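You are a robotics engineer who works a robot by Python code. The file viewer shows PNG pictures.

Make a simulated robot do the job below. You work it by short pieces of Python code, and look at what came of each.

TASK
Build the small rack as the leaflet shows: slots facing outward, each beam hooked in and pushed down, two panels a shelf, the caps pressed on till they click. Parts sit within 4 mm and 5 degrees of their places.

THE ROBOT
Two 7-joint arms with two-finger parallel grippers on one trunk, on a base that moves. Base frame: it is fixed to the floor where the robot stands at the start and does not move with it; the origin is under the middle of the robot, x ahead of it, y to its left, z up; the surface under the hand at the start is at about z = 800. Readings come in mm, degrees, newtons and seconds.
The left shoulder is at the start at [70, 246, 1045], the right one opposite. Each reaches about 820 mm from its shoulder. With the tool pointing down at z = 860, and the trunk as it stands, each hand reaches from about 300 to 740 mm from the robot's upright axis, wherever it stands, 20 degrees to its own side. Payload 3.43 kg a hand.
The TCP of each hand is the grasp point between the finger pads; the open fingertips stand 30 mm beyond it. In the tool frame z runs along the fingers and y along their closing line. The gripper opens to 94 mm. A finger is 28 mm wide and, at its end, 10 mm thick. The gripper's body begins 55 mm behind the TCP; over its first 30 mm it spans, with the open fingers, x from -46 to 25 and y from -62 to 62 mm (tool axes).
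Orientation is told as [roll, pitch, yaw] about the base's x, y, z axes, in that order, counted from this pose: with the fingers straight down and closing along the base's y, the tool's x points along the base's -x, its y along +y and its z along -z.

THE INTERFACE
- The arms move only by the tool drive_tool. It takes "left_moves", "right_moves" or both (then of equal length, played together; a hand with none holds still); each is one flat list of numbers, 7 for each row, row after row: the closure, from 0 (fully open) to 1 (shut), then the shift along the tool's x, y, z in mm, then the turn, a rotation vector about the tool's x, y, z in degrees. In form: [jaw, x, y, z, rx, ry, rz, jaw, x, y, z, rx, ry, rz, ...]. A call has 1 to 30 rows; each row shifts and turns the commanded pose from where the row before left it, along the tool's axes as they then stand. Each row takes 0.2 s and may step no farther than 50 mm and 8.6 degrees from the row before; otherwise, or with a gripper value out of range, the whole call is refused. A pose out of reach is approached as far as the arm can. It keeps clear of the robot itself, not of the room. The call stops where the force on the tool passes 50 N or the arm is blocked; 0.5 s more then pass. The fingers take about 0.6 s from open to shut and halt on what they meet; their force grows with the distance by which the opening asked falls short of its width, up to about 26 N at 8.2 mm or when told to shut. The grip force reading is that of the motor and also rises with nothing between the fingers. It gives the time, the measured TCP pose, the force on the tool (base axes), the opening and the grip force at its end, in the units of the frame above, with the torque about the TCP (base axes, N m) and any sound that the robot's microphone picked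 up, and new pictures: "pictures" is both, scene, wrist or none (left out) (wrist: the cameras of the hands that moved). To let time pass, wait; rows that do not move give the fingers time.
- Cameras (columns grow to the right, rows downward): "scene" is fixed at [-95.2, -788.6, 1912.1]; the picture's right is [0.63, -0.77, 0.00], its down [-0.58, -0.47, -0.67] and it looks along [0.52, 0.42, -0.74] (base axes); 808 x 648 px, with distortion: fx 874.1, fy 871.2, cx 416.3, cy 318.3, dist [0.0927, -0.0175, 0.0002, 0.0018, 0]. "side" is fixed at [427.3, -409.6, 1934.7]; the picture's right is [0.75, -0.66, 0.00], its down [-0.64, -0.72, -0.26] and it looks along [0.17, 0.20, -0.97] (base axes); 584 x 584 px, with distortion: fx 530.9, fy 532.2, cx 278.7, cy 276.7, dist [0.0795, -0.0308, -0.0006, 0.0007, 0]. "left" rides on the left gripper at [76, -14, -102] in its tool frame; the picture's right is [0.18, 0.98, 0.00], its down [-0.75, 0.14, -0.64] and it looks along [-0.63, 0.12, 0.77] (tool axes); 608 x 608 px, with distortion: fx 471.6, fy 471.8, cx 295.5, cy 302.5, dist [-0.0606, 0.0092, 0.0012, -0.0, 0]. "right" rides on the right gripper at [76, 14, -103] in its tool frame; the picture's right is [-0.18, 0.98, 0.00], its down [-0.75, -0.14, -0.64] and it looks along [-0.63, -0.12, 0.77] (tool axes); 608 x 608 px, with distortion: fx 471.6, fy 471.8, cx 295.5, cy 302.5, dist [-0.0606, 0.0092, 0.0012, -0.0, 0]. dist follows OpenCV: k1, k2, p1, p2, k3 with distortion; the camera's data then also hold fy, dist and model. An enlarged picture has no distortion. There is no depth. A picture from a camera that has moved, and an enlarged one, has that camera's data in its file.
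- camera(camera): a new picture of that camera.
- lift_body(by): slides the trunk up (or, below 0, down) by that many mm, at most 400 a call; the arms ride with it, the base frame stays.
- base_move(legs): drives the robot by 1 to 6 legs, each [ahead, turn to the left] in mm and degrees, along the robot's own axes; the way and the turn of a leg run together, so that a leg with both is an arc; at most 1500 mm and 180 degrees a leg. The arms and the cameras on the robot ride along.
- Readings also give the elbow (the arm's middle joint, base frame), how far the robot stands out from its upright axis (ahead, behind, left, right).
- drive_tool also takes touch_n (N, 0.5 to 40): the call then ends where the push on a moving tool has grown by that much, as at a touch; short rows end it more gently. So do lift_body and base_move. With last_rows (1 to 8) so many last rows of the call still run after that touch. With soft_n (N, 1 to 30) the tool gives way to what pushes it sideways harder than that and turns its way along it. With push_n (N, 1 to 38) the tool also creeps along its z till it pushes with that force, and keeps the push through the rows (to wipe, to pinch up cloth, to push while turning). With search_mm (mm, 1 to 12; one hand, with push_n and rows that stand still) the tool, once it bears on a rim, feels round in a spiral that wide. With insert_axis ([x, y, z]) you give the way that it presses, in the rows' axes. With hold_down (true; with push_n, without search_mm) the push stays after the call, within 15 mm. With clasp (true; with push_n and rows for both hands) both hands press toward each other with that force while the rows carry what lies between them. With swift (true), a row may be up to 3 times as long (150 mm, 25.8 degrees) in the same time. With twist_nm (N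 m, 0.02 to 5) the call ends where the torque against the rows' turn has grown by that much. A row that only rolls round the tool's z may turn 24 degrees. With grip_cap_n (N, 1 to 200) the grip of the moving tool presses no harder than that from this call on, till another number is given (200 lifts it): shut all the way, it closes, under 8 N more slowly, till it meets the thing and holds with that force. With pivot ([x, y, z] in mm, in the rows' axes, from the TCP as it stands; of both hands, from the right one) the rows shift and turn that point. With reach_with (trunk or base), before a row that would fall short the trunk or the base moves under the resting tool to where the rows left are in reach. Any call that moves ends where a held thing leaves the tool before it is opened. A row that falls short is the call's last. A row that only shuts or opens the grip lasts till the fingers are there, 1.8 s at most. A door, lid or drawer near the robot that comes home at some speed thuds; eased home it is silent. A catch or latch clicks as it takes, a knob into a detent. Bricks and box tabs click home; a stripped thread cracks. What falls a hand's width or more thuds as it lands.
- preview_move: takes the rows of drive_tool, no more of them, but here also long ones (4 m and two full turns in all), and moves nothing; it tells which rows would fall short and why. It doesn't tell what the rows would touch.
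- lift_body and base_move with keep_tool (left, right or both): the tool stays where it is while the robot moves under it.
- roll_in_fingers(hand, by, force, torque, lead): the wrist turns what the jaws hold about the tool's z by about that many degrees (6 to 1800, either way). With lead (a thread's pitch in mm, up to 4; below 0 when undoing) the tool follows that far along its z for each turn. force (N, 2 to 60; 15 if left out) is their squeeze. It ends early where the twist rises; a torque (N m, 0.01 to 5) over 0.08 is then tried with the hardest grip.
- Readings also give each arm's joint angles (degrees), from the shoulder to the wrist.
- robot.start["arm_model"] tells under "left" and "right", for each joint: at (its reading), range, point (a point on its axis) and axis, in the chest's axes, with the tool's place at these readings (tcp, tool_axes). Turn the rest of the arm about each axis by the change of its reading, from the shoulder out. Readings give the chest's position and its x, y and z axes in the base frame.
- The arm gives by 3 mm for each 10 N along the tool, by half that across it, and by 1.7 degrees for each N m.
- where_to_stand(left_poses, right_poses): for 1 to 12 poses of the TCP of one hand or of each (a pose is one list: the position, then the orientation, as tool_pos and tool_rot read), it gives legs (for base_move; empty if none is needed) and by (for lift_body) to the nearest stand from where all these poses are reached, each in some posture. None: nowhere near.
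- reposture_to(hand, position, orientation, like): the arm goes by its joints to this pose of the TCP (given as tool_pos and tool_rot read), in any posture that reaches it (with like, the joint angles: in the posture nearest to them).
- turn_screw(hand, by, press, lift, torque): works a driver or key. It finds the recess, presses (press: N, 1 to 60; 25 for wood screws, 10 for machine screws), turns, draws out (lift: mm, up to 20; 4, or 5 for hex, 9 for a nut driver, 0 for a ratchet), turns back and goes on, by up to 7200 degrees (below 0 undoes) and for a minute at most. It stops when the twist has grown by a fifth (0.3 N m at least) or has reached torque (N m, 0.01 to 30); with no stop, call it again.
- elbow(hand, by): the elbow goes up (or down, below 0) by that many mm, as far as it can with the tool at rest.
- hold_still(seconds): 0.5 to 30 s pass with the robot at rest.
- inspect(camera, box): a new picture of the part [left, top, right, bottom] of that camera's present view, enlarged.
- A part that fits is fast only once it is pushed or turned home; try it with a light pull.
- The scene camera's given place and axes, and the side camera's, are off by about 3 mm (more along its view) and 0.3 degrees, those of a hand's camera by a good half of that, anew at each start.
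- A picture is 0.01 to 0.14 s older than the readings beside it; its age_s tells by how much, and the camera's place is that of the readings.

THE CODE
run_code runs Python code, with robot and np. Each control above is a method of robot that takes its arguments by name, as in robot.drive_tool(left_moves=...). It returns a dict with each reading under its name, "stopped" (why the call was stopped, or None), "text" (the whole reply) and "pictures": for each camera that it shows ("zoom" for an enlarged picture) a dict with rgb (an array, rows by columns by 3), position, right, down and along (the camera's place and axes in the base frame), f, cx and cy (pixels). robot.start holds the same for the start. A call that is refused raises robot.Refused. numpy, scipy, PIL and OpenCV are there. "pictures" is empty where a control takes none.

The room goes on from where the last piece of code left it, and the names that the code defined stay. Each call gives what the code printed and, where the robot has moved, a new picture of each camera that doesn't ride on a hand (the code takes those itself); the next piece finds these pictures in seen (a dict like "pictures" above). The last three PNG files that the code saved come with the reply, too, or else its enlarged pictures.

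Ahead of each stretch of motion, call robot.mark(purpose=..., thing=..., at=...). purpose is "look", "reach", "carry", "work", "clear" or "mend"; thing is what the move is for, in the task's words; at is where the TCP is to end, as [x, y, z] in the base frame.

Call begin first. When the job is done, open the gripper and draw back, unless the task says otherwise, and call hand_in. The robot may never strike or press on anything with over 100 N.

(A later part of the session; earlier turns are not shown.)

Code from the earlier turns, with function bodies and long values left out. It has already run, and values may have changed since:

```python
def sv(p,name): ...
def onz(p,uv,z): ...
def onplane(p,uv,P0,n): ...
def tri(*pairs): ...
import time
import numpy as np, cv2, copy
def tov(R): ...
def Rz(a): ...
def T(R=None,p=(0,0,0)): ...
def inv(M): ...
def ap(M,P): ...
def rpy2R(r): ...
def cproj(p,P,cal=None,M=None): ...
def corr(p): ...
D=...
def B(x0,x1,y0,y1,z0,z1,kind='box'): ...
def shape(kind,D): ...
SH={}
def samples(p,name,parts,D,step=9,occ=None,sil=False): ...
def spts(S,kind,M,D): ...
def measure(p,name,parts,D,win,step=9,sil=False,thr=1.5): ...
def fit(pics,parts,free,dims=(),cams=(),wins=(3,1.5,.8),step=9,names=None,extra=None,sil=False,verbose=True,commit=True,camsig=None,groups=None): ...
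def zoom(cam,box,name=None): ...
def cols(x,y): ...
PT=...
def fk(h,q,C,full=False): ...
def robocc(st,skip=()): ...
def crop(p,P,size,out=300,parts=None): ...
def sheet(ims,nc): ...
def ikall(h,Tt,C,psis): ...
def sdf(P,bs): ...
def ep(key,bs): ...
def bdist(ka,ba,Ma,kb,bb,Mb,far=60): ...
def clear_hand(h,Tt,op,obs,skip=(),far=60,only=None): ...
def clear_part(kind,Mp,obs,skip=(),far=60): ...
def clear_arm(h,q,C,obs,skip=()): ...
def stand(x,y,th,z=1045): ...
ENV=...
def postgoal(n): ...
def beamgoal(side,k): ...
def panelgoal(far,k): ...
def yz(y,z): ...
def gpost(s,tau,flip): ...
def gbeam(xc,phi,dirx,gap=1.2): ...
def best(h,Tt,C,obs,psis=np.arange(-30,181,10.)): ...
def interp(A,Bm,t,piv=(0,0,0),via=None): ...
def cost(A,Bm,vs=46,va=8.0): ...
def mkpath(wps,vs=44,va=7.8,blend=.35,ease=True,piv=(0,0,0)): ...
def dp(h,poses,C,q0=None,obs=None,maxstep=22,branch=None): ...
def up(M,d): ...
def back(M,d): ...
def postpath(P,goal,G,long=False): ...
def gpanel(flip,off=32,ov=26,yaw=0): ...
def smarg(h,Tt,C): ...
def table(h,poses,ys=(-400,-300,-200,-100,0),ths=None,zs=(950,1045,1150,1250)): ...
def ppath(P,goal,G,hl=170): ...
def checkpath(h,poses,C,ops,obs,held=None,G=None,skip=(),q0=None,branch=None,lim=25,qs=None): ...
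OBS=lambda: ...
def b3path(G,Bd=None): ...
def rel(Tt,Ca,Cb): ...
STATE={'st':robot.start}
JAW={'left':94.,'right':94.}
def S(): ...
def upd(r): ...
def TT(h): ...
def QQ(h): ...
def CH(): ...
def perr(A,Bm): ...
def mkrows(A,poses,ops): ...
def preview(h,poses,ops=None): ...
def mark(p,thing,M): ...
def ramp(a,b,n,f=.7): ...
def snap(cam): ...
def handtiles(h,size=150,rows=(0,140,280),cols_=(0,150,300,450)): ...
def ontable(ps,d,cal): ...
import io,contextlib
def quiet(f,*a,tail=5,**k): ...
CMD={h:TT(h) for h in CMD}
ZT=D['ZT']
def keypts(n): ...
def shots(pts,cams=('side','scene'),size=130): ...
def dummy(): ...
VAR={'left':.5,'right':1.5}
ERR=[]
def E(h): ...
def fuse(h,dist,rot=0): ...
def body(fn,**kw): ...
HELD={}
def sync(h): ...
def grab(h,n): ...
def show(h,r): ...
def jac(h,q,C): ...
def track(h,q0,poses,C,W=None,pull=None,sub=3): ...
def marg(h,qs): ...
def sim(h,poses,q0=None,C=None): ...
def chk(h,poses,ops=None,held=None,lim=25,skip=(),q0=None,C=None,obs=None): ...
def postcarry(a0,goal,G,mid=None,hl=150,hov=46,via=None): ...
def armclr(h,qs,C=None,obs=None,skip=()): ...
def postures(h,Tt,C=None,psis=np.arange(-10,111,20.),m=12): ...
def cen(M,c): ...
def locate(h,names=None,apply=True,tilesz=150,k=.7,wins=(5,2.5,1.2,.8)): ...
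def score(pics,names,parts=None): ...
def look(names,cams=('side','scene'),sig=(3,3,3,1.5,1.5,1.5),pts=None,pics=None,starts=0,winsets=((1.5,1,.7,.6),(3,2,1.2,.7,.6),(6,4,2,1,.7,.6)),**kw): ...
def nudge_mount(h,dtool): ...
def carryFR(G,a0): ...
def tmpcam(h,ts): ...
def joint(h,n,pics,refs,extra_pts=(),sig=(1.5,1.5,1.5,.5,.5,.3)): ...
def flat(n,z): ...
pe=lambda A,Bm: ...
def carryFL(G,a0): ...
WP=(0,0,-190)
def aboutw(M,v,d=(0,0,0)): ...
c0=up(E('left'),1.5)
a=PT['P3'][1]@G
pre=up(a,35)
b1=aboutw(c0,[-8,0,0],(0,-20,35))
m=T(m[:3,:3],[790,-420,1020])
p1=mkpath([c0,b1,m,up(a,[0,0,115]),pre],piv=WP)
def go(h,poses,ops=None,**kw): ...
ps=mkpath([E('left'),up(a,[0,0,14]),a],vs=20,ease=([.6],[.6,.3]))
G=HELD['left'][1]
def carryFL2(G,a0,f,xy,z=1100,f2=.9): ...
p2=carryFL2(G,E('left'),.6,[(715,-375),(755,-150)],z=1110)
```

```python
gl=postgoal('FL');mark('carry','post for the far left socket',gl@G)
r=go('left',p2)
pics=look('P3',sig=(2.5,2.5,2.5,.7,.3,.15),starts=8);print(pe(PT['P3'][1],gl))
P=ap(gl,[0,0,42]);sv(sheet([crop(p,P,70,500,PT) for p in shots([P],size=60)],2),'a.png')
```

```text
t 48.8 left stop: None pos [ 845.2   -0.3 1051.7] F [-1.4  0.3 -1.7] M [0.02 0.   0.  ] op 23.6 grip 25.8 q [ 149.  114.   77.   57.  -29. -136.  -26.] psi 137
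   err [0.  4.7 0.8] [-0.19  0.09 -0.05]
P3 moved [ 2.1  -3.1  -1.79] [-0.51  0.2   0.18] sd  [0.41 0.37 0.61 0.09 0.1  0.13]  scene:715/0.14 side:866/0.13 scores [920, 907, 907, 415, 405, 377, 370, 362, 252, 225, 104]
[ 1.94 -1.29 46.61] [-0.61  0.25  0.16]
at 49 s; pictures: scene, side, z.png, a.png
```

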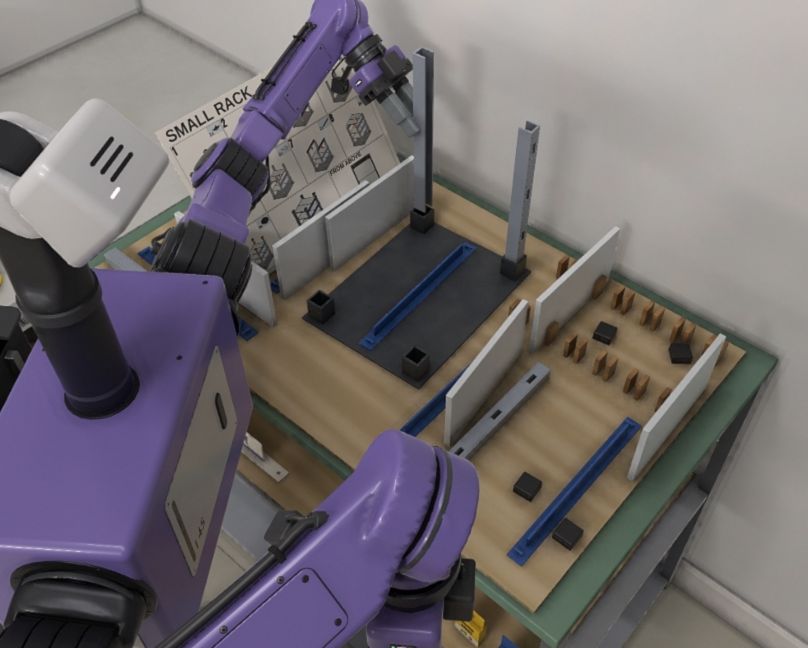

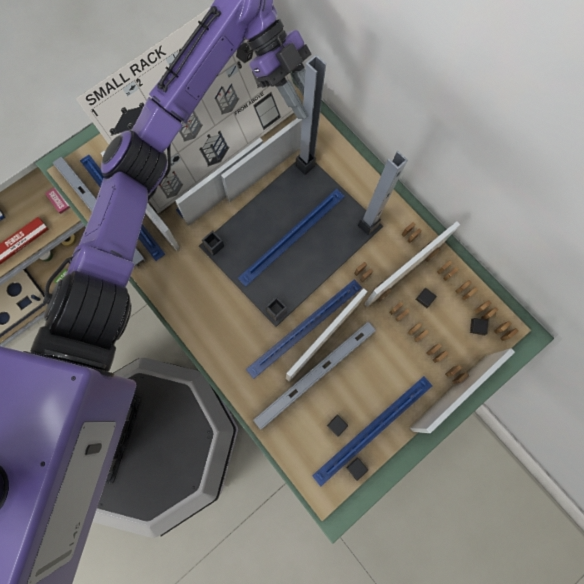

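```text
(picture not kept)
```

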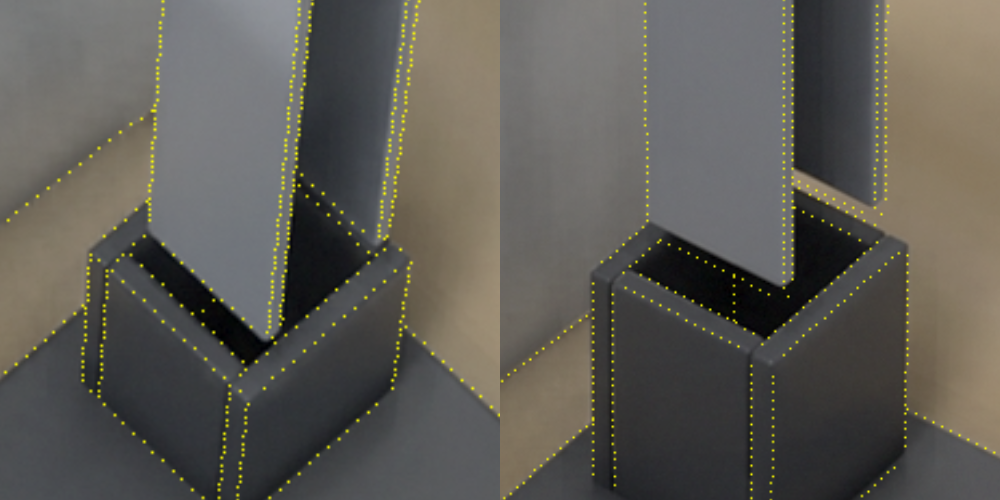

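```python
lib8=r'''
def gradim(p):
    if 'gx' not in p:
        g=cv2.GaussianBlur(np.sqrt(p['rgb'].astype(np.float32)/255)*255,(0,0),1.3)
        gx=cv2.Sobel(g,cv2.CV_32F,1,0,scale=1/8);gy=cv2.Sobel(g,cv2.CV_32F,0,1,scale=1/8);k=(gx*gx+gy*gy).argmax(2)[...,None]
        p['gx']=np.take_along_axis(gx,k,2)[...,0];p['gy']=np.take_along_axis(gy,k,2)[...,0]
    return p['gx'],p['gy']
def gridsearch(pics,n,parts,rng=5,st=.45,nmax=160,top=3):
    kind,M=parts[n];ax=np.arange(-rng,rng+.01,st);Gd=np.stack(np.meshgrid(ax,ax,ax,indexing='ij'),-1).reshape(-1,3).astype(np.float32)
    items=[]
    for p in pics:
        s=samples(p,n,parts,D,6)
        if s is not None: items.append((p,)+s)
    tot=np.zeros(len(Gd),np.float32);r_=np.random.default_rng(1)
    for cam in set(i[0]['cam'] for i in items):
      for a in range(3):
        its=[i for i in items if i[0]['cam']==cam];cnt=sum((i[1][:,1]==a).sum() for i in its)
        if cnt==0:continue
        fr=min(1,nmax/2/cnt);acc=0;m_=0
        for p,Sx,uv,tg,sc in its:
            m=(Sx[:,1]==a)&(r_.random(len(Sx))<fr)
            if not m.any():continue
            P=spts(Sx[m],kind,M,D);u=uv[m];nr=np.stack([-tg[m,1],tg[m,0]],1).astype(np.float32);J=np.stack([cproj(p,P+np.eye(3)[k])-u for k in range(3)],2).astype(np.float32)
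            X=(u.astype(np.float32)[None]+np.einsum('nik,gk->gni',J,Gd));gx,gy=gradim(p);x=np.ascontiguousarray(X[...,0]);y=np.ascontiguousarray(X[...,1])
            a_=cv2.remap(gx,x,y,cv2.INTER_LINEAR);b_=cv2.remap(gy,x,y,cv2.INTER_LINEAR)
            v=np.maximum(np.abs(a_*nr[:,0]+b_*nr[:,1])-np.abs(a_*nr[:,1]-b_*nr[:,0]),0)
            acc=acc+(np.sqrt(np.minimum(v,12))*Sx[m,5].astype(np.float32)).sum(1);m_+=m.sum()
        if m_: tot+=acc/m_*min(1,cnt/25)
    out=[]
    for k in range(top):
        j=tot.argmax();out.append((Gd[j].astype(float),float(tot[j])));tot[np.linalg.norm(Gd-Gd[j],axis=1)<1.6]=0
    return out
def score(pics,names,parts=None):
    parts=parts or PT;acc={}
    for p in pics:
        for n in names:
            m=measure(p,n,parts,D,.8,6)
            if m is None:continue
            r=((cproj(p,spts(m['S'],*parts[n],D))-m['uv'])*m['n']).sum(1)/m['sc'];v=m['w']*np.exp(-.5*(r/.2)**2)
            for a in range(3):acc[(p['cam'],a)]=acc.get((p['cam'],a),0)+v[m['S'][:,1]==a].sum()
    return sum(np.sqrt(v) for v in acc.values())
def look(names,cams=('side','scene'),sig=(3,3,3,.7,.7,.7),pts=None,pics=None,rng=5,**kw):
    names=[names] if isinstance(names,str) else names
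    pics=pics or shots(np.vstack([keypts(n) for n in names]) if pts is None else pts,cams);STATE['pics']=pics
    def qfit(ps,n,w,s=sig):
        b=io.StringIO()
        with contextlib.redirect_stdout(b): fit(pics,ps,{n:list(s)},wins=w,step=10,**kw)
        return (score(pics,[n],ps),ps[n],b.getvalue().strip())
    for n in names:
        P0=PT[n];res=[qfit(dict(PT),n,w) for w in((1.5,1,.6),(4,2.5,1.5,1,.6))]
        if min(sig[:3])>0:
            seeds=[P0,max(res,key=lambda x:x[0])[1]]
            for sd_ in seeds:
                ps=dict(PT);ps[n]=sd_
                for d,s_ in gridsearch(pics,n,ps,rng,top=2):
                    ps=dict(PT);ps[n]=(sd_[0],up(sd_[1],d));res.append(qfit(ps,n,(1,.8,.6,.6)))
        res.sort(key=lambda x:-x[0]);PT[n]=res[0][1];e=perr(PT[n][1],P0[1])
        print(n,'moved',np.array2string(e[0],precision=2),np.array2string(e[1],precision=2),'sd',res[0][2].split('sd')[-1],'alts',[(round(float(r[0]),1),round(float(np.linalg.norm(r[1][1][:3,3]-PT[n][1][:3,3])),1)) for r in res])
    for h in HELD:
        if HELD[h][0] in names: grab(h,HELD[h][0])
    dummy();return pics
'''
open('lib8.py','w').write(lib8); exec(lib8)
t=time.time()
pics=look('P3',pics=pics,sig=(2.5,2.5,2.5,.7,.3,.15));print(pe(PT['P3'][1],gl),time.time()-t)
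sv(sheet([crop(p,P,70,500,PT) for p in shots([P],size=60)]+[crop(p,ap(gl,[0,0,340]),70,500,PT) for p in shots([ap(gl,[0,0,340])],size=60)],4),'a.png')
```

```text
P3 moved [ 0.05  0.12 -0.79] [-0.13  0.15  0.35] sd  [0.33 0.3  0.54 0.07 0.07 0.13]  scene:869/0.16 side:1052/0.10 alts [(72.8, 0.0), (71.9, 0.2), (70.2, 0.6), (69.0, 4.4), (68.1, 3.9), (67.9, 3.7)]
[ 1.98 -1.17 45.82] [-0.73  0.39  0.51] 8.043753385543823
at 49 s; pictures: z.png, a.png
```

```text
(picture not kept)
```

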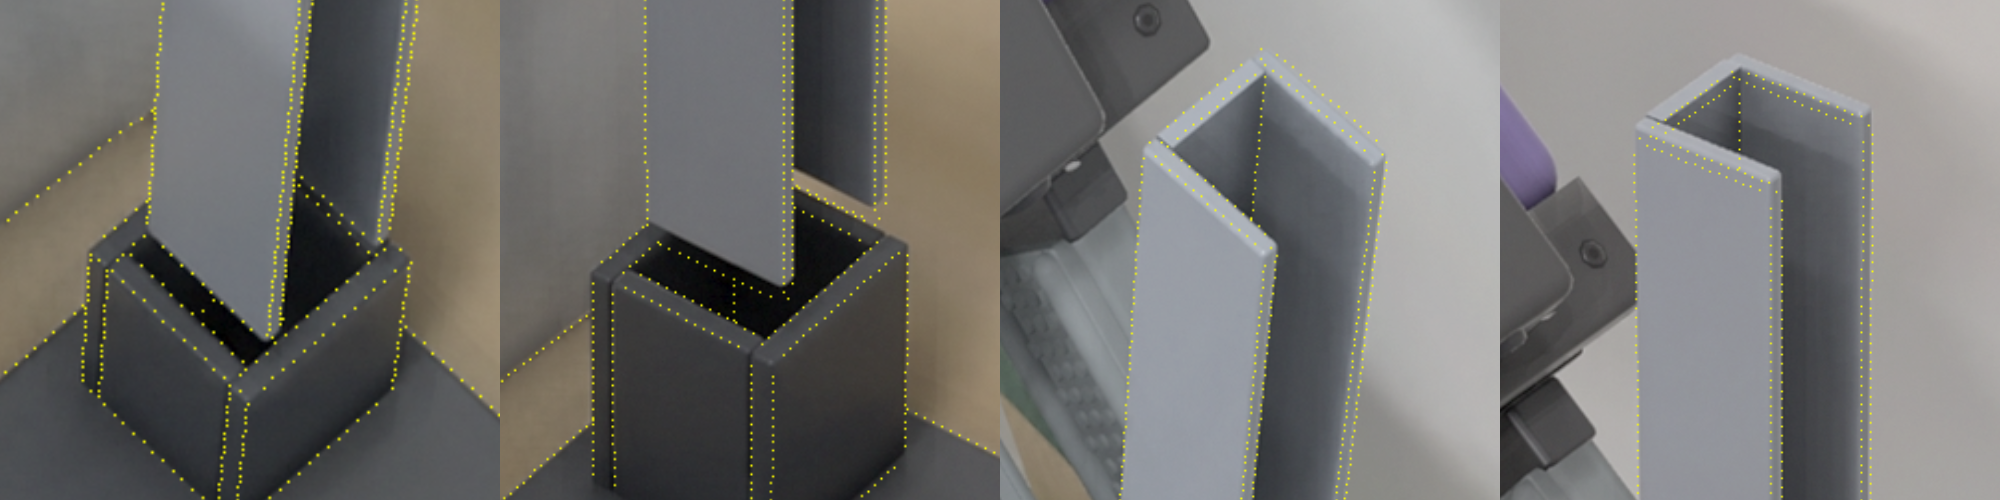

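```python
def uncrop(p,P,size,out,uv):
    u,v=cproj(p,P)[0];s=size/2*p['f']/((np.array(P)-p['position'])@p['along']);return (u+(uv[0]-out/2)*2*s/out,v+(uv[1]-out/2)*2*s/out)
Pb=P;Pt=ap(gl,[0,0,340]);sb=shots([Pb],size=60);st_=shots([Pt],size=60)
Xs=[];Ms=[]
for (ps_,Pc,u1,u2,m) in[(sb,Pb,(268,343),(285,290),(-12,-12,0)),(sb,Pb,(149,232),(147,222),(-12,12,0)),(st_,Pt,(267,256),(272,183),(-12,-12,310)),(st_,Pt,(386,157),(372,107),(12,-12,310)),(st_,Pt,(142,148),(135,123),(-12,12,310))]:
    X,res=tri((corr(ps_[0]),uncrop(ps_[0],Pc,70,500,u1)),(corr(ps_[1]),uncrop(ps_[1],Pc,70,500,u2)));print(ap(inv(gl),X)-m,np.array(res));Xs.append(X);Ms.append(m)
Xs=np.array(Xs);Ms=np.array(Ms,float)
def kabsch(Ms,Xs):
    a=Ms-Ms.mean(0);b=Xs-Xs.mean(0);U,_,Vt=np.linalg.svd(b.T@a);R=U@np.diag([1,1,np.linalg.det(U@Vt)])@Vt;return T(R,Xs.mean(0)-R@Ms.mean(0))
K=kabsch(Ms,Xs);print(pe(K,gl))
ps=dict(PT);ps['P3']=('post',K);fit(pics,ps,{'P3':[2,2,2,.5,.5,.5]},wins=(1.2,.8,.6));print(pe(ps['P3'][1],gl),score(pics,['P3'],ps),score(pics,['P3']))
sv(sheet([crop(p,Pb,70,500,ps) for p in sb]+[crop(p,Pt,70,500,ps) for p in st_],4),'a.png')
```

```text
[ 0.6 -2.7 50.4] [0. 0.]
[ 0.2 -3.1 50.6] [0.2 0.2]
[ 2.   0.5 49.8] [0.2 0.2]
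[ 0.  -0.2 51.2] [0.1 0.1]
[ 0.9 -0.3 51.1] [0. 0.]
[ 0.5  -2.88 50.57] [-0.54  0.09  0.08]
P3 [846.6 -29.1 866.2] moved [ 0.96  1.38 -1.44 -0.03  0.11  1.01] sd [0.46 0.4  0.53 0.07 0.08 0.2 ]  scene:993/0.13 side:1157/0.12
[ 1.46 -1.5  49.13] [-0.57  0.19  1.09] 69.02871432225263 72.78462996684301
at 49 s; pictures: a.png
```

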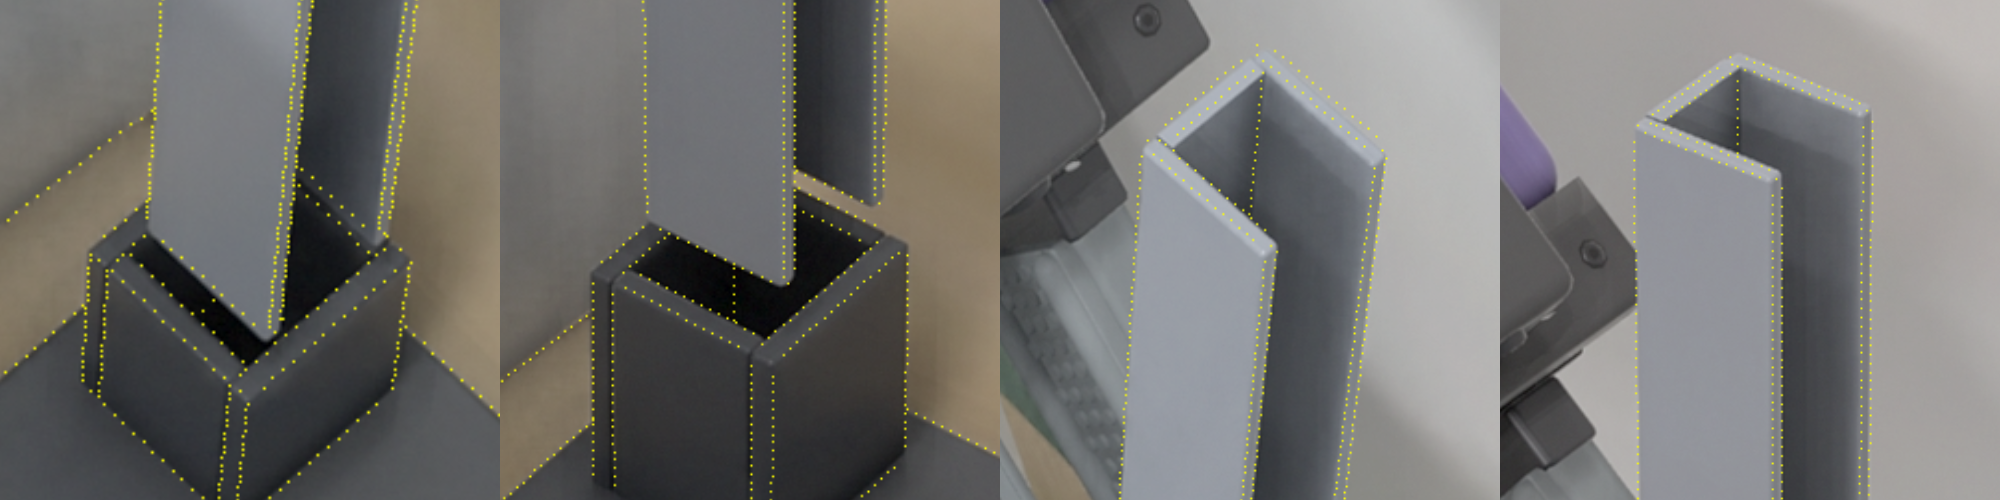

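```python
_measure0=measure
def measure(p,name,parts,D,win,step=9,sil=False,thr=1.5):
    m=_measure0(p,name,parts,D,win,step,sil,thr)
    if m is None:return None
    bs=shape(parts[name][0],D);Ls=np.array([b[1]-b[0] for b in bs]);Le=Ls[m['S'][:,0].astype(int),m['S'][:,1].astype(int)]
    m['w']=m['w']*np.minimum(1,30/np.maximum(Le,1))*3
    return m
pics=look('P3',pics=pics,sig=(2.5,2.5,2.5,.7,.3,.15));print(pe(PT['P3'][1],gl))
PT['P3']=('post',K)
pics=look('P3',pics=pics,sig=(2.5,2.5,2.5,.7,.3,.15));print(pe(PT['P3'][1],gl))
sv(sheet([crop(p,Pb,70,500,PT) for p in sb]+[crop(p,Pt,70,500,PT) for p in st_],4),'a.png')
```

```text
P3 moved [-0.12 -0.02  0.15] [0.03 0.   0.03] sd  [0.21 0.23 0.35 0.05 0.05 0.14]  scene:870/0.15 side:1042/0.10 alts [(59.7, 0.0), (59.7, 0.0), (59.6, 0.1), (58.3, 4.9), (58.2, 5.0), (58.2, 4.7)]
[ 1.87 -1.19 45.97] [-0.71  0.39  0.54]
P3 moved [-0.17  0.27 -0.18] [-0.02  0.13  0.07] sd  [0.22 0.23 0.32 0.05 0.04 0.14]  scene:819/0.09 side:1018/0.15 alts [(58.5, 0.0), (58.3, 0.1), (58.3, 0.1), (58.1, 0.2), (57.9, 0.2), (57.9, 0.2)]
[ 0.33 -2.61 50.39] [-0.56  0.22  0.16]
at 49 s; pictures: z.png, a.png
```

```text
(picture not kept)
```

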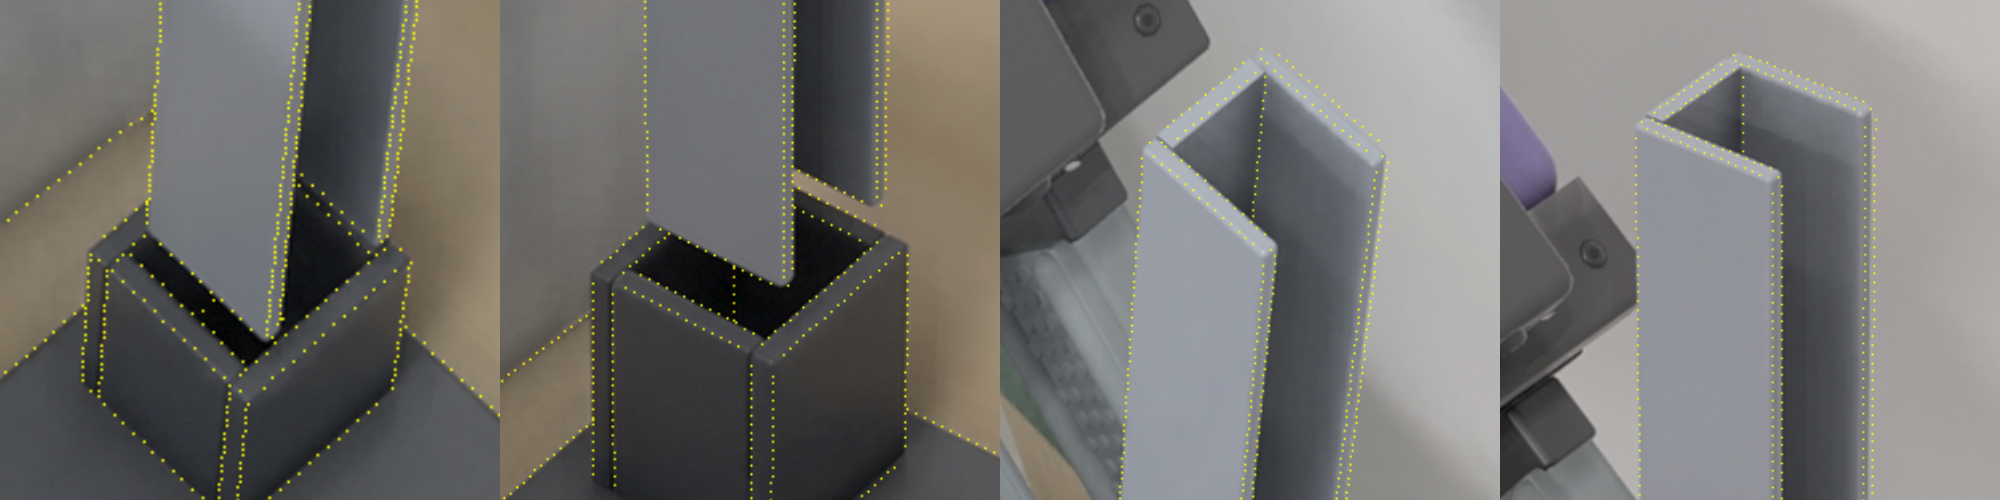

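```python
PT['P3']=('post',up(PT['P3'][1],[0,-.1,0]));grab('left','P3');G=HELD['left'][1]
mark('work','post into the far left socket',gl@G)
ps=[up(gl,[0,0,z])@G for z in(46,43,41,39,36,30,22,14,7,2,-2,-4.5)]
r=go('left',ps,touch_n=7);print(pe(PT['P3'][1],gl))
sv(sheet([crop(p,P,60,600) for p in shots([P],size=60)],2),'a.png')
```

```text
t 52.3 left stop: stopped in row 12 (left hand): the force on the tool changed by as much as was asked; the commanded pose now lies on the row's line, as far along as the tool got pos [ 845.4   -0.9 1001.7] F [ 0.6 -0.1  0. ] M [ 0.01 -0.16  0.06] op 23.6 grip 26.1 q [ 149.  118.   72.   58.  -34. -128.  -36.] psi 133
   >> stopped in row 12 (left hand): the force on the tool changed by as much as was asked; the commanded pose now lies on the row's line, as far along as the tool got
   err [1.2 1.1 5.1] [-0.43 -0.17  0.07]
[ 1.76 -0.31  0.79] [-0.43 -0.17  0.07]
at 52 s; pictures: scene, side, a.png
```

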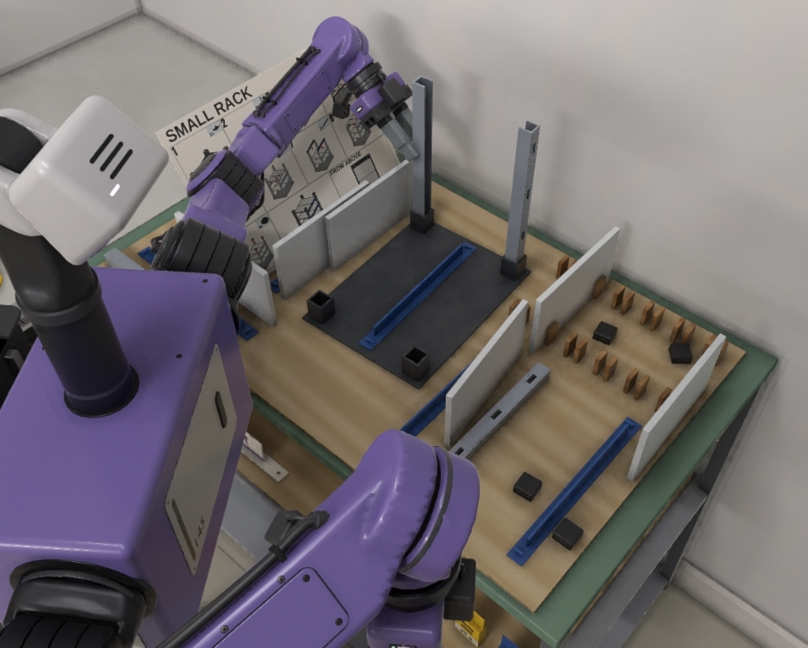

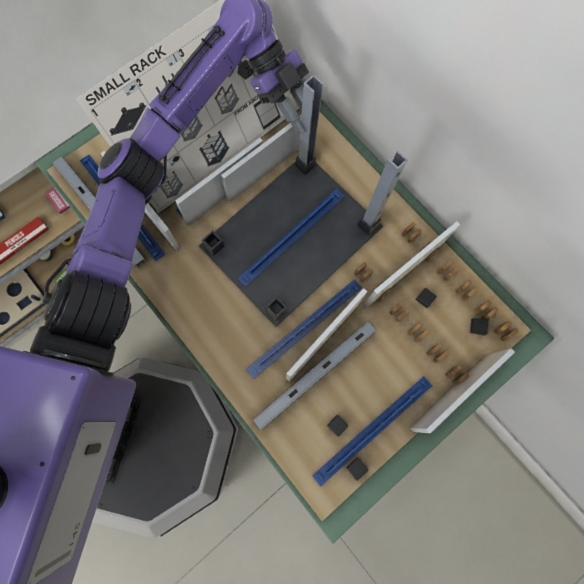

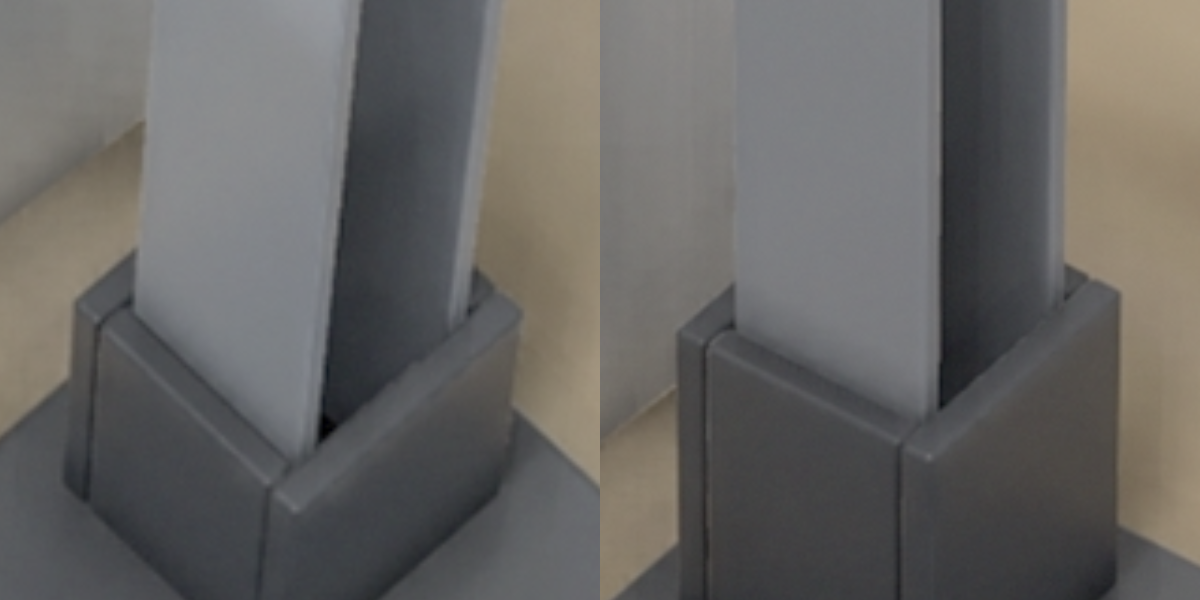

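```python
def smarg(h,Tt,C):
    r=ikall(h,Tt,C,np.arange(0,121,10.))
    if r is None:return -99
    Q,mg,El=r;el=ap(inv(C),El);mg=mg.copy();mg[(np.abs(el[:,1])<200)&(el[:,0]<200)]=-50;mg[(El[:,2]<1000)&(El[:,0]>320)]=-40
    mg[Q[:,:,1]>85]=-30
    return round(float(mg.max()))
tasks=[('left','P4',[PT['P4'][1]@gpost(160,30,f) for f in(1,-1)]),('left','NL',[postgoal('NL')@gpost(160,30,f) for f in(1,-1)]),
('right','P1',[up(PT['P1'][1],[0,-45,0])@gpost(160,30,f) for f in(1,-1)]),('right','NR',[postgoal('NR')@gpost(160,30,f) for f in(1,-1)]),
('right','B5',[PT['B5'][1]@gbeam(0,57,-1)]),('right','B4',[PT['B4'][1]@gbeam(0,57,1)]),('right','B3',[PT['B3'][1]@gbeam(0,57,1)]),('left','B3',[PT['B3'][1]@gbeam(0,57,1)]),
('left','B2',[PT['B2'][1]@gbeam(0,57,-1)]),('left','B1L',[PT['B1'][1]@gbeam(0,57,1)]),('left','B1R',[PT['B1'][1]@gbeam(0,57,-1)])]
for h in('left','right'):
    for k in(0,2):
        tasks+=[(h,'L%d'%k,[beamgoal('L',k)@gbeam(0,57,1)]),(h,'R%d'%k,[beamgoal('R',k)@gbeam(0,57,-1)]),(h,'far%d'%k,[panelgoal(1,k)@gpanel(f) for f in(1,-1)]),(h,'near%d'%k,[panelgoal(0,k)@gpanel(f) for f in(1,-1)])]
for n in['A1','A2','A3','A4','A5','A6']: tasks.append(('left' if n<'A4' else 'right',n,[PT[n][1]@gpanel(f) for f in(1,-1)]))
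sts=[(th,z) for th in(-15,-5,5,15) for z in(1060,1160,1250)]
print(' '*12+''.join('%4d/%4d'%s for s in sts))
for h,n,alts in tasks: print('%-6s%-6s'%(h,n)+''.join('%9d'%max(smarg(h,p,stand(78,-188,*s)) for p in alts) for s in sts))
```

```text
-15/1060 -15/1160 -15/1250  -5/1060  -5/1160  -5/1250   5/1060   5/1160   5/1250  15/1060  15/1160  15/1250
left  P4           -6        2       15        1        8       20       10       16       27       19       25       36
left  NL           19       23       34       33       34       41       42       44       51       54       56       61
right P1           35       35       25       49       53       48       54       60       65       44       49       60
right NR           52       51       48       46       47       54       35       36       43       25       27       34
right B5           18       28       42       10       20       35        3       15       29       -1       11       26
right B4           28       38       45       19       29       43       10       21       35        2       13       28
right B3           11        7       -4       26       23       16       40       38       32       40       50       47
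left  B3           28       37       51       38       47       49       43       41       35       29       26       20
left  B2           19       29       43       27       37       50       37       46       60       48       57       50
left  B1L          21       34       63       28       47       67       50       60       67       59       69       56
left  B1R           5       16       31       13       24       38       22       32       44       32       37       37
left  L0           34       32       35       32       31       42       31       34       27       22       20        9
left  R0           29       34       41       33       33       46       31       30       34       23       27       18
left  far0         32       36       52       34       46       53       45       46       39       34       32       24
left  near0        13       24       34       21       26       41       28       33       48       29       41       39
left  L2           27       28       35       35       36       35       36       37       38       26       26       24
left  R2           21       24       30       31       34       33       34       30       31       30       25       24
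left  far2         25       26       32       36       34       35       38       39       45       37       37       35
left  near2         5        7       14       14       15       22       22       24       30       31       32       30
right L0           11        8      -99       20       24       14       25       25       31       28       30       42
right R0            3       -2      -99       18       16        2       25       31       23       29       24       37
right far0         15       14        3       30       28       21       44       42       36       36       48       50
right near0        28       27       23       33       35       34       29       36       44       25       29       44
right L2           15       14       13       28       22       19       26       27       25       27       32       28
right R2            8        7        5       23       22       20       30       28       33       33       30       28
right far2         20       19       18       34       34       32       40       41       46       39       37       37
right near2        27       27       28       26       27       33       29       30       36       20       21       28
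left  A1           14       14       19       19       18       25       31       30       34       41       40       44
left  A2           52       55       59       55       66       65       56       60       59       41       42       40
left  A3           54       66       70       55       57       53       31       33       21      -99      -99      -99
right A4           43       44       42       50       51       50       52       51       55       41       40       44
right A5          -99      -99      -99      -99      -99      -99      -99      -99      -99       42       44       37
right A6          -99      -99      -99       45       47       40       53       64       59       50       61       71
at 52 s; pictures: none, as the robot has not moved
```

```python
PT['P3']=('post',gl.copy());HELD.pop('left',None)
Cn=stand(78,-188,2.5,1240);Cc=CH();toNow=Cc@inv(Cn)
c0=E('left');b1=aboutw(c0,[8,0,0],(-5,14,32));print(b1[:3,3]-c0[:3,3])
for pos,pitch,yaw in[((420,300,1150),-20,0),((420,300,1150),-20,-30),((450,310,1150),-15,20),((400,290,1140),-25,0)]:
    park=T(rpy2R([0,pitch,yaw]),pos);pk=toNow@park
    print(pos,pitch,yaw,pk[:3,3],smarg('left',park,Cn))
    p1=mkpath([c0,b1,T(interp(b1,pk,.45)[:3,:3],[740,-10,1075]),pk],piv=WP)
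    q1=chk('left',p1,42,held=False,lim=40)
```

```text
[-5.  32.4 12.9]
(420, 300, 1150) -20 0 [ 675.8 -218.9 1069. ] 17
rows 11 margin (15.0, 'q2@4') maxstep 15 min|q6| 114
  hand-P3 6.0@2; hand-leaf 26.7@0; arm-leaf 38.6@3
  q first [ 146.3  117.5   74.7   57.9  -34.9 -130.8  -34. ] last [ 116.6  113.4   85.8  126.7  -52.7 -113.6   48.4] psi [133, 133, 131, 129, 127, 123, 120, 116, 111, 109, 107]
(420, 300, 1150) -20 -30 [ 675.8 -218.9 1069. ] 24
rows 11 margin (18.2, 'q2@4') maxstep 13 min|q6| 118
  hand-P3 8.6@0; hand-leaf 26.7@0
  q first [ 146.3  117.5   74.7   57.9  -34.9 -130.8  -34. ] last [ 123.4  112.5   80.1  120.2  -42.3 -118.2   18.4] psi [133, 132, 131, 128, 126, 123, 121, 118, 114, 112, 110]
(450, 310, 1150) -15 20 [ 700.1 -239.1 1069. ] 24
rows 11 margin (15.4, 'q2@4') maxstep 15 min|q6| 116
  hand-P3 4.6@2; hand-leaf 26.3@0; arm-leaf 38.9@3
  q first [ 146.1  117.4   74.9   57.9  -34.9 -131.1  -33.9] last [ 108.8  103.1   89.8  119.9  -53.6 -117.4   72.9] psi [133, 133, 131, 129, 125, 120, 115, 110, 105, 103, 102]
(400, 290, 1140) -25 0 [ 656.7 -207.2 1059. ] 10
rows 10 margin (10.1, 'q4@9') maxstep 16 min|q6| 110
  hand-P3 8.5@0; hand-leaf 26.2@0; arm-leaf 36.7@2
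  q first [ 146.   117.4   75.    57.8  -34.9 -131.1  -33.8] last [ 120.7  122.2   82.8  133.9  -57.3 -109.8   45.1] psi [133, 133, 132, 130, 127, 124, 120, 116, 113, 111]
at 52 s; pictures: none, as the robot has not moved
```

```python
def carryNL(G,a0):
    A=a0@inv(G);Bm=up(postgoal('NL'),48)
    W=[A,up(A,60),cen(interp(A,Bm,.25),[425,160,990]),cen(interp(A,Bm,.75),[440,20,1060]),cen(Bm,[540,-38,1065]),up(Bm,25),Bm]
    return mkpath([w@G for w in W],vs=40,va=7.6,ease=([.4,.7],[.6,.3]))
for yaw,fl in[(-25,1),(20,-1)]:
    park=T(rpy2R([0,-20,yaw]),(430,300,1150));pk=toNow@park
    p1=mkpath([c0,b1,T(interp(b1,pk,.4)[:3,:3],[740,20,1075]),pk],piv=WP);q1,m1=sim('left',p1);print(yaw,m1,q1[-1])
    for tau in(30,40):
        G=gpost(158,tau,fl);a=PT['P4'][1]@G
        p2=mkpath([park,T(interp(park,a,.8)[:3,:3],a[:3,3]+[-10,20,130]),up(a,35),a])
        q2=chk('left',p2,38,held=False,q0=q1[-1],C=Cn)
        q3=chk('left',carryNL(G,a),24,held=('P4',G),q0=q2[-1],C=Cn)
```

```text
-25 (16.3, 'q2@4') [ 122.8  111.    79.9  120.   -45.1 -115.9   22.7]
rows 13 margin (9.2, 'q4@7') maxstep 9 min|q6| 98
  hand-table 2.1@12; hand-B1 4.2@12; hand-P4 7.1@11
  q first [ 122.2  110.6   78.7  121.3  -46.4 -116.    21. ] last [ 89.5  61.3  47.4 120.1 -98.6 -97.8   8.1] psi [108, 105, 103, 100, 97, 94, 91, 87, 83, 78, 73, 71, 70]
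rows 17 margin (9.4, 'q4@5') maxstep 11 min|q6| 56
  part-A1 -4.6@12; part-base 7.4@16; part-table 15.4@0; hand-table 17.7@0; hand-B1 19.2@0; part-B1 20.5@0
  q first [  91.7   63.    47.6  122.2  -96.7 -100.1    8. ] last [ 93.6  62.1  67.3 100.6 -10.3 -56.  -75. ] psi [71, 77, 85, 88, 89, 88, 83, 79, 77]
rows 14 margin (9.0, 'q4@8') maxstep 9 min|q6| 111
  hand-table 2.1@13; hand-B1 4.3@13; hand-P4 7.1@12
  q first [ 122.1  110.4   78.9  121.3  -46.4 -116.3   21.5] last [  84.8   54.4   49.3  117.4  -94.6 -111.1   19.9] psi [108, 105, 102, 99, 96, 93, 90, 87, 84, 81, 76, 72, 71, 70]
rows 17 margin (8.0, 'q4@5') maxstep 10 min|q6| 59
  part-A1 -4.8@12; part-base 7.4@16; part-table 15.4@0; hand-table 17.7@0; hand-B1 19.2@0; part-B1 20.5@0
  q first [  87.1   55.9   49.4  119.8  -92.6 -113.3   20.1] last [ 92.3  61.9  73.7 103.1 -27.4 -58.5 -57.6] psi [71, 76, 83, 86, 87, 88, 85, 82, 81]
20 (12.0, 'q2@4') [ 110.6  109.8   89.6  128.   -58.  -113.7   71.9]
rows 12 margin (-107, 'short') maxstep 15 min|q6| 108
  hand-table 2.1@11; hand-B1 4.2@11; hand-P4 7.1@10
  q first [ 109.5  110.2   88.5  130.4  -61.4 -112.    76.5] last [  79.1   77.5   75.   118.9  -92.  -107.9  168.1] psi [102, 99, 96, 93, 91, 89, 87, 85, 83, 81, 81, 81]
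rows 17 margin (-96, 'short') maxstep 10 min|q6| 61
  part-A1 -4.6@12; part-base 7.4@16; part-table 15.4@0; hand-table 17.7@0; hand-B1 19.2@0; part-B1 20.5@0
  q first [  79.    78.2   75.   119.7  -92.5 -107.6  168.1] last [ 74.5  63.9  90.6 100.6 -21.9 -60.9 115. ] psi [81, 82, 87, 89, 90, 90, 89, 89, 88]
rows 12 margin (-132, 'short') maxstep 35 min|q6| 108
  hand-table 2.1@11; hand-B1 4.3@11; hand-P4 7.1@10; arm-leaf 20.6@11
  q first [ 109.5  110.4   88.4  130.8  -62.  -111.8   76.5] last [  55.3   65.1   99.9  105.9  -97.3 -122.7  171.1] psi [102, 99, 96, 93, 90, 88, 87, 88, 87, 89, 90, 90]
rows 17 margin (-124, 'short') maxstep 91 min|q6| 52
  part-A1 -4.8@12; part-base 7.4@16; part-table 15.4@0; hand-table 17.7@0; hand-B1 19.2@0; part-B1 20.5@0; arm-leaf 21.5@0
  q first [  55.2   67.1   99.8  108.   -97.1 -122.7  171.2] last [111.6  56.6  49.6 103.1 -12.7 -51.8 109.4] psi [90, 88, 87, 91, 75, 78, 73, 69, 68]
at 52 s; pictures: none, as the robot has not moved
```

```python
b1=aboutw(c0,[10,0,0],(-5,16,40))
park=T(rpy2R([0,-20,-25]),(430,300,1150));pk=toNow@park
p1=mkpath([c0,b1,T(interp(b1,pk,.35)[:3,:3],[740,20,1080]),pk],piv=WP,blend=[.2,.35]);q1=chk('left',p1,46,held=False,lim=40)
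mark('clear','far left post',pk)
if preview('left',p1):
    r=go('left',[c0],[46])
    r=go('left',p1)
    print(clear_arm('left',QQ('left'),CH(),OBS())[:2])
    # sweep check
    Cc=CH();worst=[]
    for th in np.linspace(0,58,12):
        Cx=T(None,[0,0,80])@T(None,Cc[:3,3])@T(Rz(th))@T(None,-Cc[:3,3])@Cc
        for h in('left','right'):
            worst.append((clear_arm(h,QQ(h),Cx,OBS())[0],h,th));worst.append((clear_hand(h,fk(h,QQ(h),Cx),JAW[h],OBS(),far=100)[0],h,th))
    print(sorted(worst)[:2])
    if sorted(worst)[0][0][0]>25:
        mark('look','sixth beam behind the leaflet',park)
        r=body('lift_body',by=80);r=body('base_move',legs=[[0,57.5]])
        sv(snap('left'),'a.png')
```

```text
rows 11 margin (16.8, 'q2@4') maxstep 14 min|q6| 116
  hand-P3 10.9@0; hand-leaf 26.7@0; arm-leaf 37.6@3
  q first [ 146.1  117.3   74.8   57.8  -35.  -131.   -33.9] last [ 122.9  111.    79.8  120.   -45.1 -115.9   22.7] psi [133, 133, 131, 129, 126, 124, 121, 118, 113, 111, 109]
preview: every row is in reach
t 53.2 left stop: None pos [ 845.2   -1.3 1001.9] F [0.9 0.3 0.4] M [-0.02 -0.01  0.02] op 46.2 grip 0.1 q [ 149.  118.   72.   58.  -34. -128.  -35.] psi 133
   err [-0.2 -0.4  0.2] [ 0.59  0.21 -0.03]
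t 55.9 left stop: None pos [ 681.4 -231.8 1068.6] F [ 0.4 -0.2  0.3] M [ 0.04 -0.01  0.01] op 46.2 grip 0.0 q [ 121.  110.   80.  120.  -46. -115.   22.] psi 108
   err [ 0.3 -4.4 -0.4] [0.41 0.03 0.22]
[(93.4, 'leaf'), (110.2, 'A1')]
[((32.6, 'leaf'), 'left', np.float64(47.45454545454545)), ((47.4, 'leaf'), 'left', np.float64(52.72727272727273))]
lift_body stop: None [78.7, -193.3, -55.6] [79.8, -187.9, 1238.5] t 57.6
base_move stop: None [77.0, -188.0, 2.0] [79.3, -188.7, 1238.9] t 60.7
at 61 s; pictures: scene, side, a.png
```

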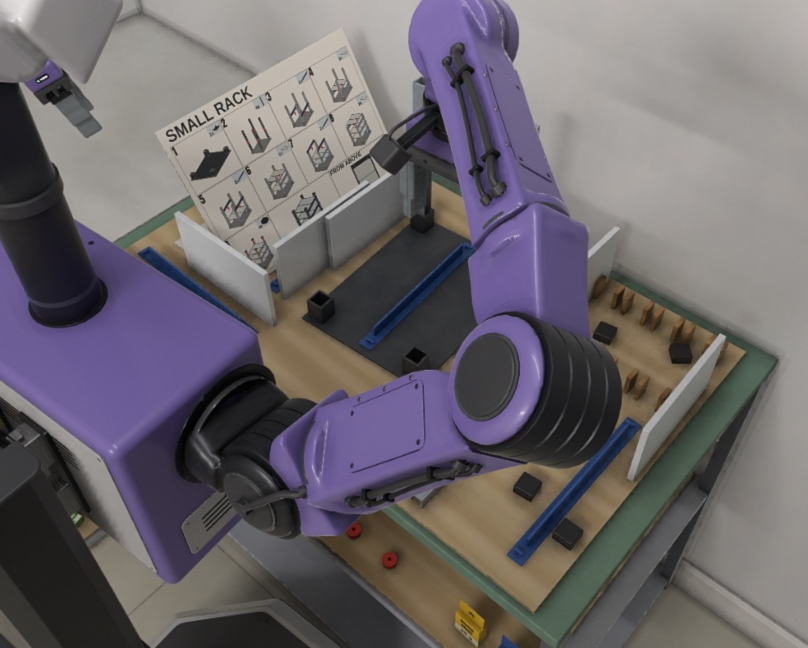

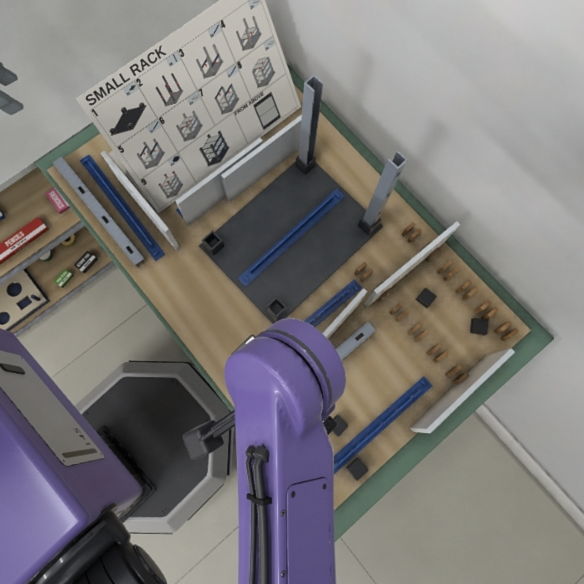

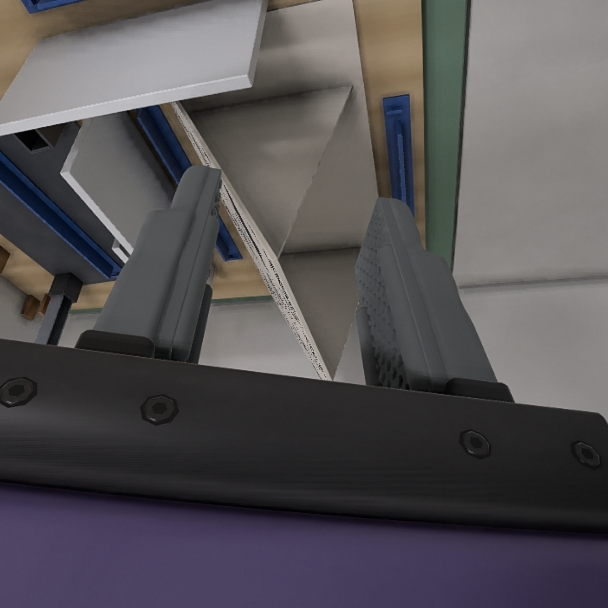

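```python
Tm=locate('left',names=['A1','A2','B1','B2','base','B3','P3'])
z6=zoom('left',[350,85,452,187]);z7=zoom('left',[340,80,470,280])
def tmpfix(p,h):
    q=dict(p);q['cam']='tmp';return corr(q)
b=tmpfix(STATE['hand'],'left')
print('B6 near corners',onz(b,(383.5,98),ZT+2.4),onz(b,(409.5,95),ZT+2.4),'side edge',onz(b,(414,210),ZT+2.4))
print('gusset1 foot end',onz(b,(352,86),ZT+2.5),'gusset1 top',onplane(b,(279,257),ENV['leaf'][1][:3,3],ENV['leaf'][1][:3,1]),'gusset2 top',onplane(b,(333,378),ENV['leaf'][1][:3,3],ENV['leaf'][1][:3,1]), 'gusset2 base',onz(b,(358,247),ZT+2.5),'foot edge',onz(b,(353,5),ZT+2.5),onz(b,(377,190),ZT+2.5))
sv(z6,'a.png')
```

```text
A1:422/0.15 A2:194/0.10 B1:75/0.14 B2:274/0.11 base:329/0.21 B3:160/0.46
seen-tracked [-0.4  -1.68 -0.22] [ 0.17 -0.1   0.08] seen-read [-0.4  -1.68 -0.22] [ 0.17 -0.1   0.08]
B6 near corners [629.1 311.1 814.5] [630.8 336.  814.5] side edge [797.6 330.8 814.5]
gusset1 foot end [609.5 283.3 814.6] gusset1 top [ 461.8  280.6 1124.3] gusset2 top [ 559.  281. 1131.] gusset2 base [860.1 250.7 814.6] foot edge [534.8 296.7 814.6] [753.7 289.8 814.6]
at 61 s; pictures: z.png, a.png
```

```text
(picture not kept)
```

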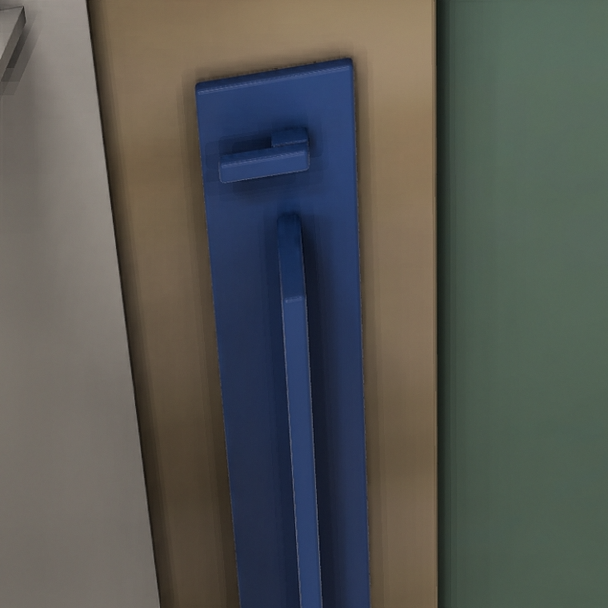

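```python
PT['B6']=('beam',T(cols([1,-.03,0],[0,0,-1]),[782,319,ZT+2.35]))
for p in(z6,z7):p['cam']='tmp';p['occ']=robocc(S())
fit([z6,z7],PT,{'B6':[3,3,0,0,0,1]},wins=(3,1.5,.8));print(tov(PT['B6'][1][:3,:3]@cols([1,0,0],[0,0,-1]).T))
gs=[]
for x0 in(82,333):
    for i in range(9): z0=i*30;gs.append(B(x0-2,x0+2,z0*.54,176-z0*.13,z0,z0+30))
SH['gus']=gs;ENV['gus']=('gus',ENV['foot'][1])
def carryNL(G,a0):
    A=a0@inv(G);Bm=up(postgoal('NL'),49)
    W=[A,up(A,60),cen(interp(A,Bm,.25),[425,150,990]),cen(interp(A,Bm,.72),[435,-15,1060]),cen(interp(A,Bm,.95),[490,-48,1060]),up(Bm,[-12,-2,22]),Bm]
    return mkpath([w@G for w in W],vs=40,va=7.6,ease=([.4,.7],[.6,.3]))
G=gpost(158,35,1);a=PT['P4'][1]@G
p2=mkpath([E('left'),T(interp(E('left'),a,.8)[:3,:3],a[:3,3]+[-5,25,130]),up(a,35)])
q2=chk('left',p2+[a],36,held=False)
q3=chk('left',carryNL(G,a),24,held=('P4',G),q0=q2[-1],lim=35)
```

```text
B6 [782.5 318.4 814.4] moved [ 0.48 -0.61 -0.  ] sd [0.1  0.25 0.12]  tmp:511/0.15
[ 0.   0.  -1.7]
rows 14 margin (9.8, 'q4@8') maxstep 9 min|q6| 105
  hand-table 2.1@13; hand-B1 5.3@13; hand-P4 6.1@13
  q first [ 122.1  109.7   78.5  121.   -46.6 -115.8   21.6] last [  87.2   58.8   48.4  119.6  -97.2 -104.6   14.2] psi [107, 105, 102, 100, 97, 94, 91, 88, 85, 81, 76, 74, 72, 70]
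rows 17 margin (7.4, 'q4@5') maxstep 12 min|q6| 57
  part-base 8.4@16; part-A1 14.0@12; part-table 15.5@0; hand-table 17.8@0; hand-B1 19.3@0; part-B1 20.6@0; hand-A1 26.8@0
  q first [  89.4   60.5   48.6  121.8  -95.2 -106.9   14.2] last [ 91.3  63.5  73.  102.7 -20.8 -57.4 -64.8] psi [71, 77, 84, 86, 87, 87, 85, 82, 80]
at 61 s; pictures: none, as the robot has not moved
```

```python
mark('reach','post for the near left socket',a)
if preview('left',p2):
    r=go('left',p2,ramp(46,36,len(p2)))
    Tm=locate('left',names=['B1','A1','base','B3','B4','A4','P4'])
    sv(STATE['hand'],'a.png')
def carryNL(G,a0):
    A=a0@inv(G);Bm=up(postgoal('NL'),49)
    W=[A,up(A,55),cen(interp(A,Bm,.3),[432,150,975]),cen(interp(A,Bm,.75),[452,-40,1045]),cen(interp(A,Bm,.97),[510,-58,1055]),up(Bm,[-6,-4,20]),Bm]
    return mkpath([w@G for w in W],vs=40,va=7.6,ease=([.4,.7],[.6,.3]))
q3=chk('left',carryNL(G,a),24,held=('P4',G),q0=q2[-1],lim=35)
```

```text
preview: every row is in reach
t 63.8 left stop: None pos [421.9 176.6 882.4] F [-1.   0.2 -0.4] M [-0.01  0.   -0.01] op 36.4 grip 0.1 q [  91.   62.   50.  125.  -92. -111.   15.] psi 73
   err [-1.7 -1.8  0.4] [-0.   -0.    0.29]
B1:609/0.18 A1:156/0.11 P4:1239/0.24
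seen-tracked [-2.   -0.63  1.17] [-0.15  0.38  0.19] seen-read [-0.8   0.63  0.85] [-0.15  0.38  0.06]
rows 17 margin (9.8, 'q4@5') maxstep 11 min|q6| 56
  part-base 8.4@16; part-table 15.1@0; hand-table 17.4@0; part-A1 18.5@12; hand-B1 19.0@0; part-B1 20.4@0; hand-A1 26.8@0
  q first [  89.3   60.3   48.6  121.7  -95.2 -106.9   14.3] last [ 88.6  63.8  76.2 102.6 -22.3 -58.1 -63.4] psi [71, 77, 83, 86, 85, 85, 84, 83, 82]
at 64 s; pictures: scene, side, z.png, a.png
```

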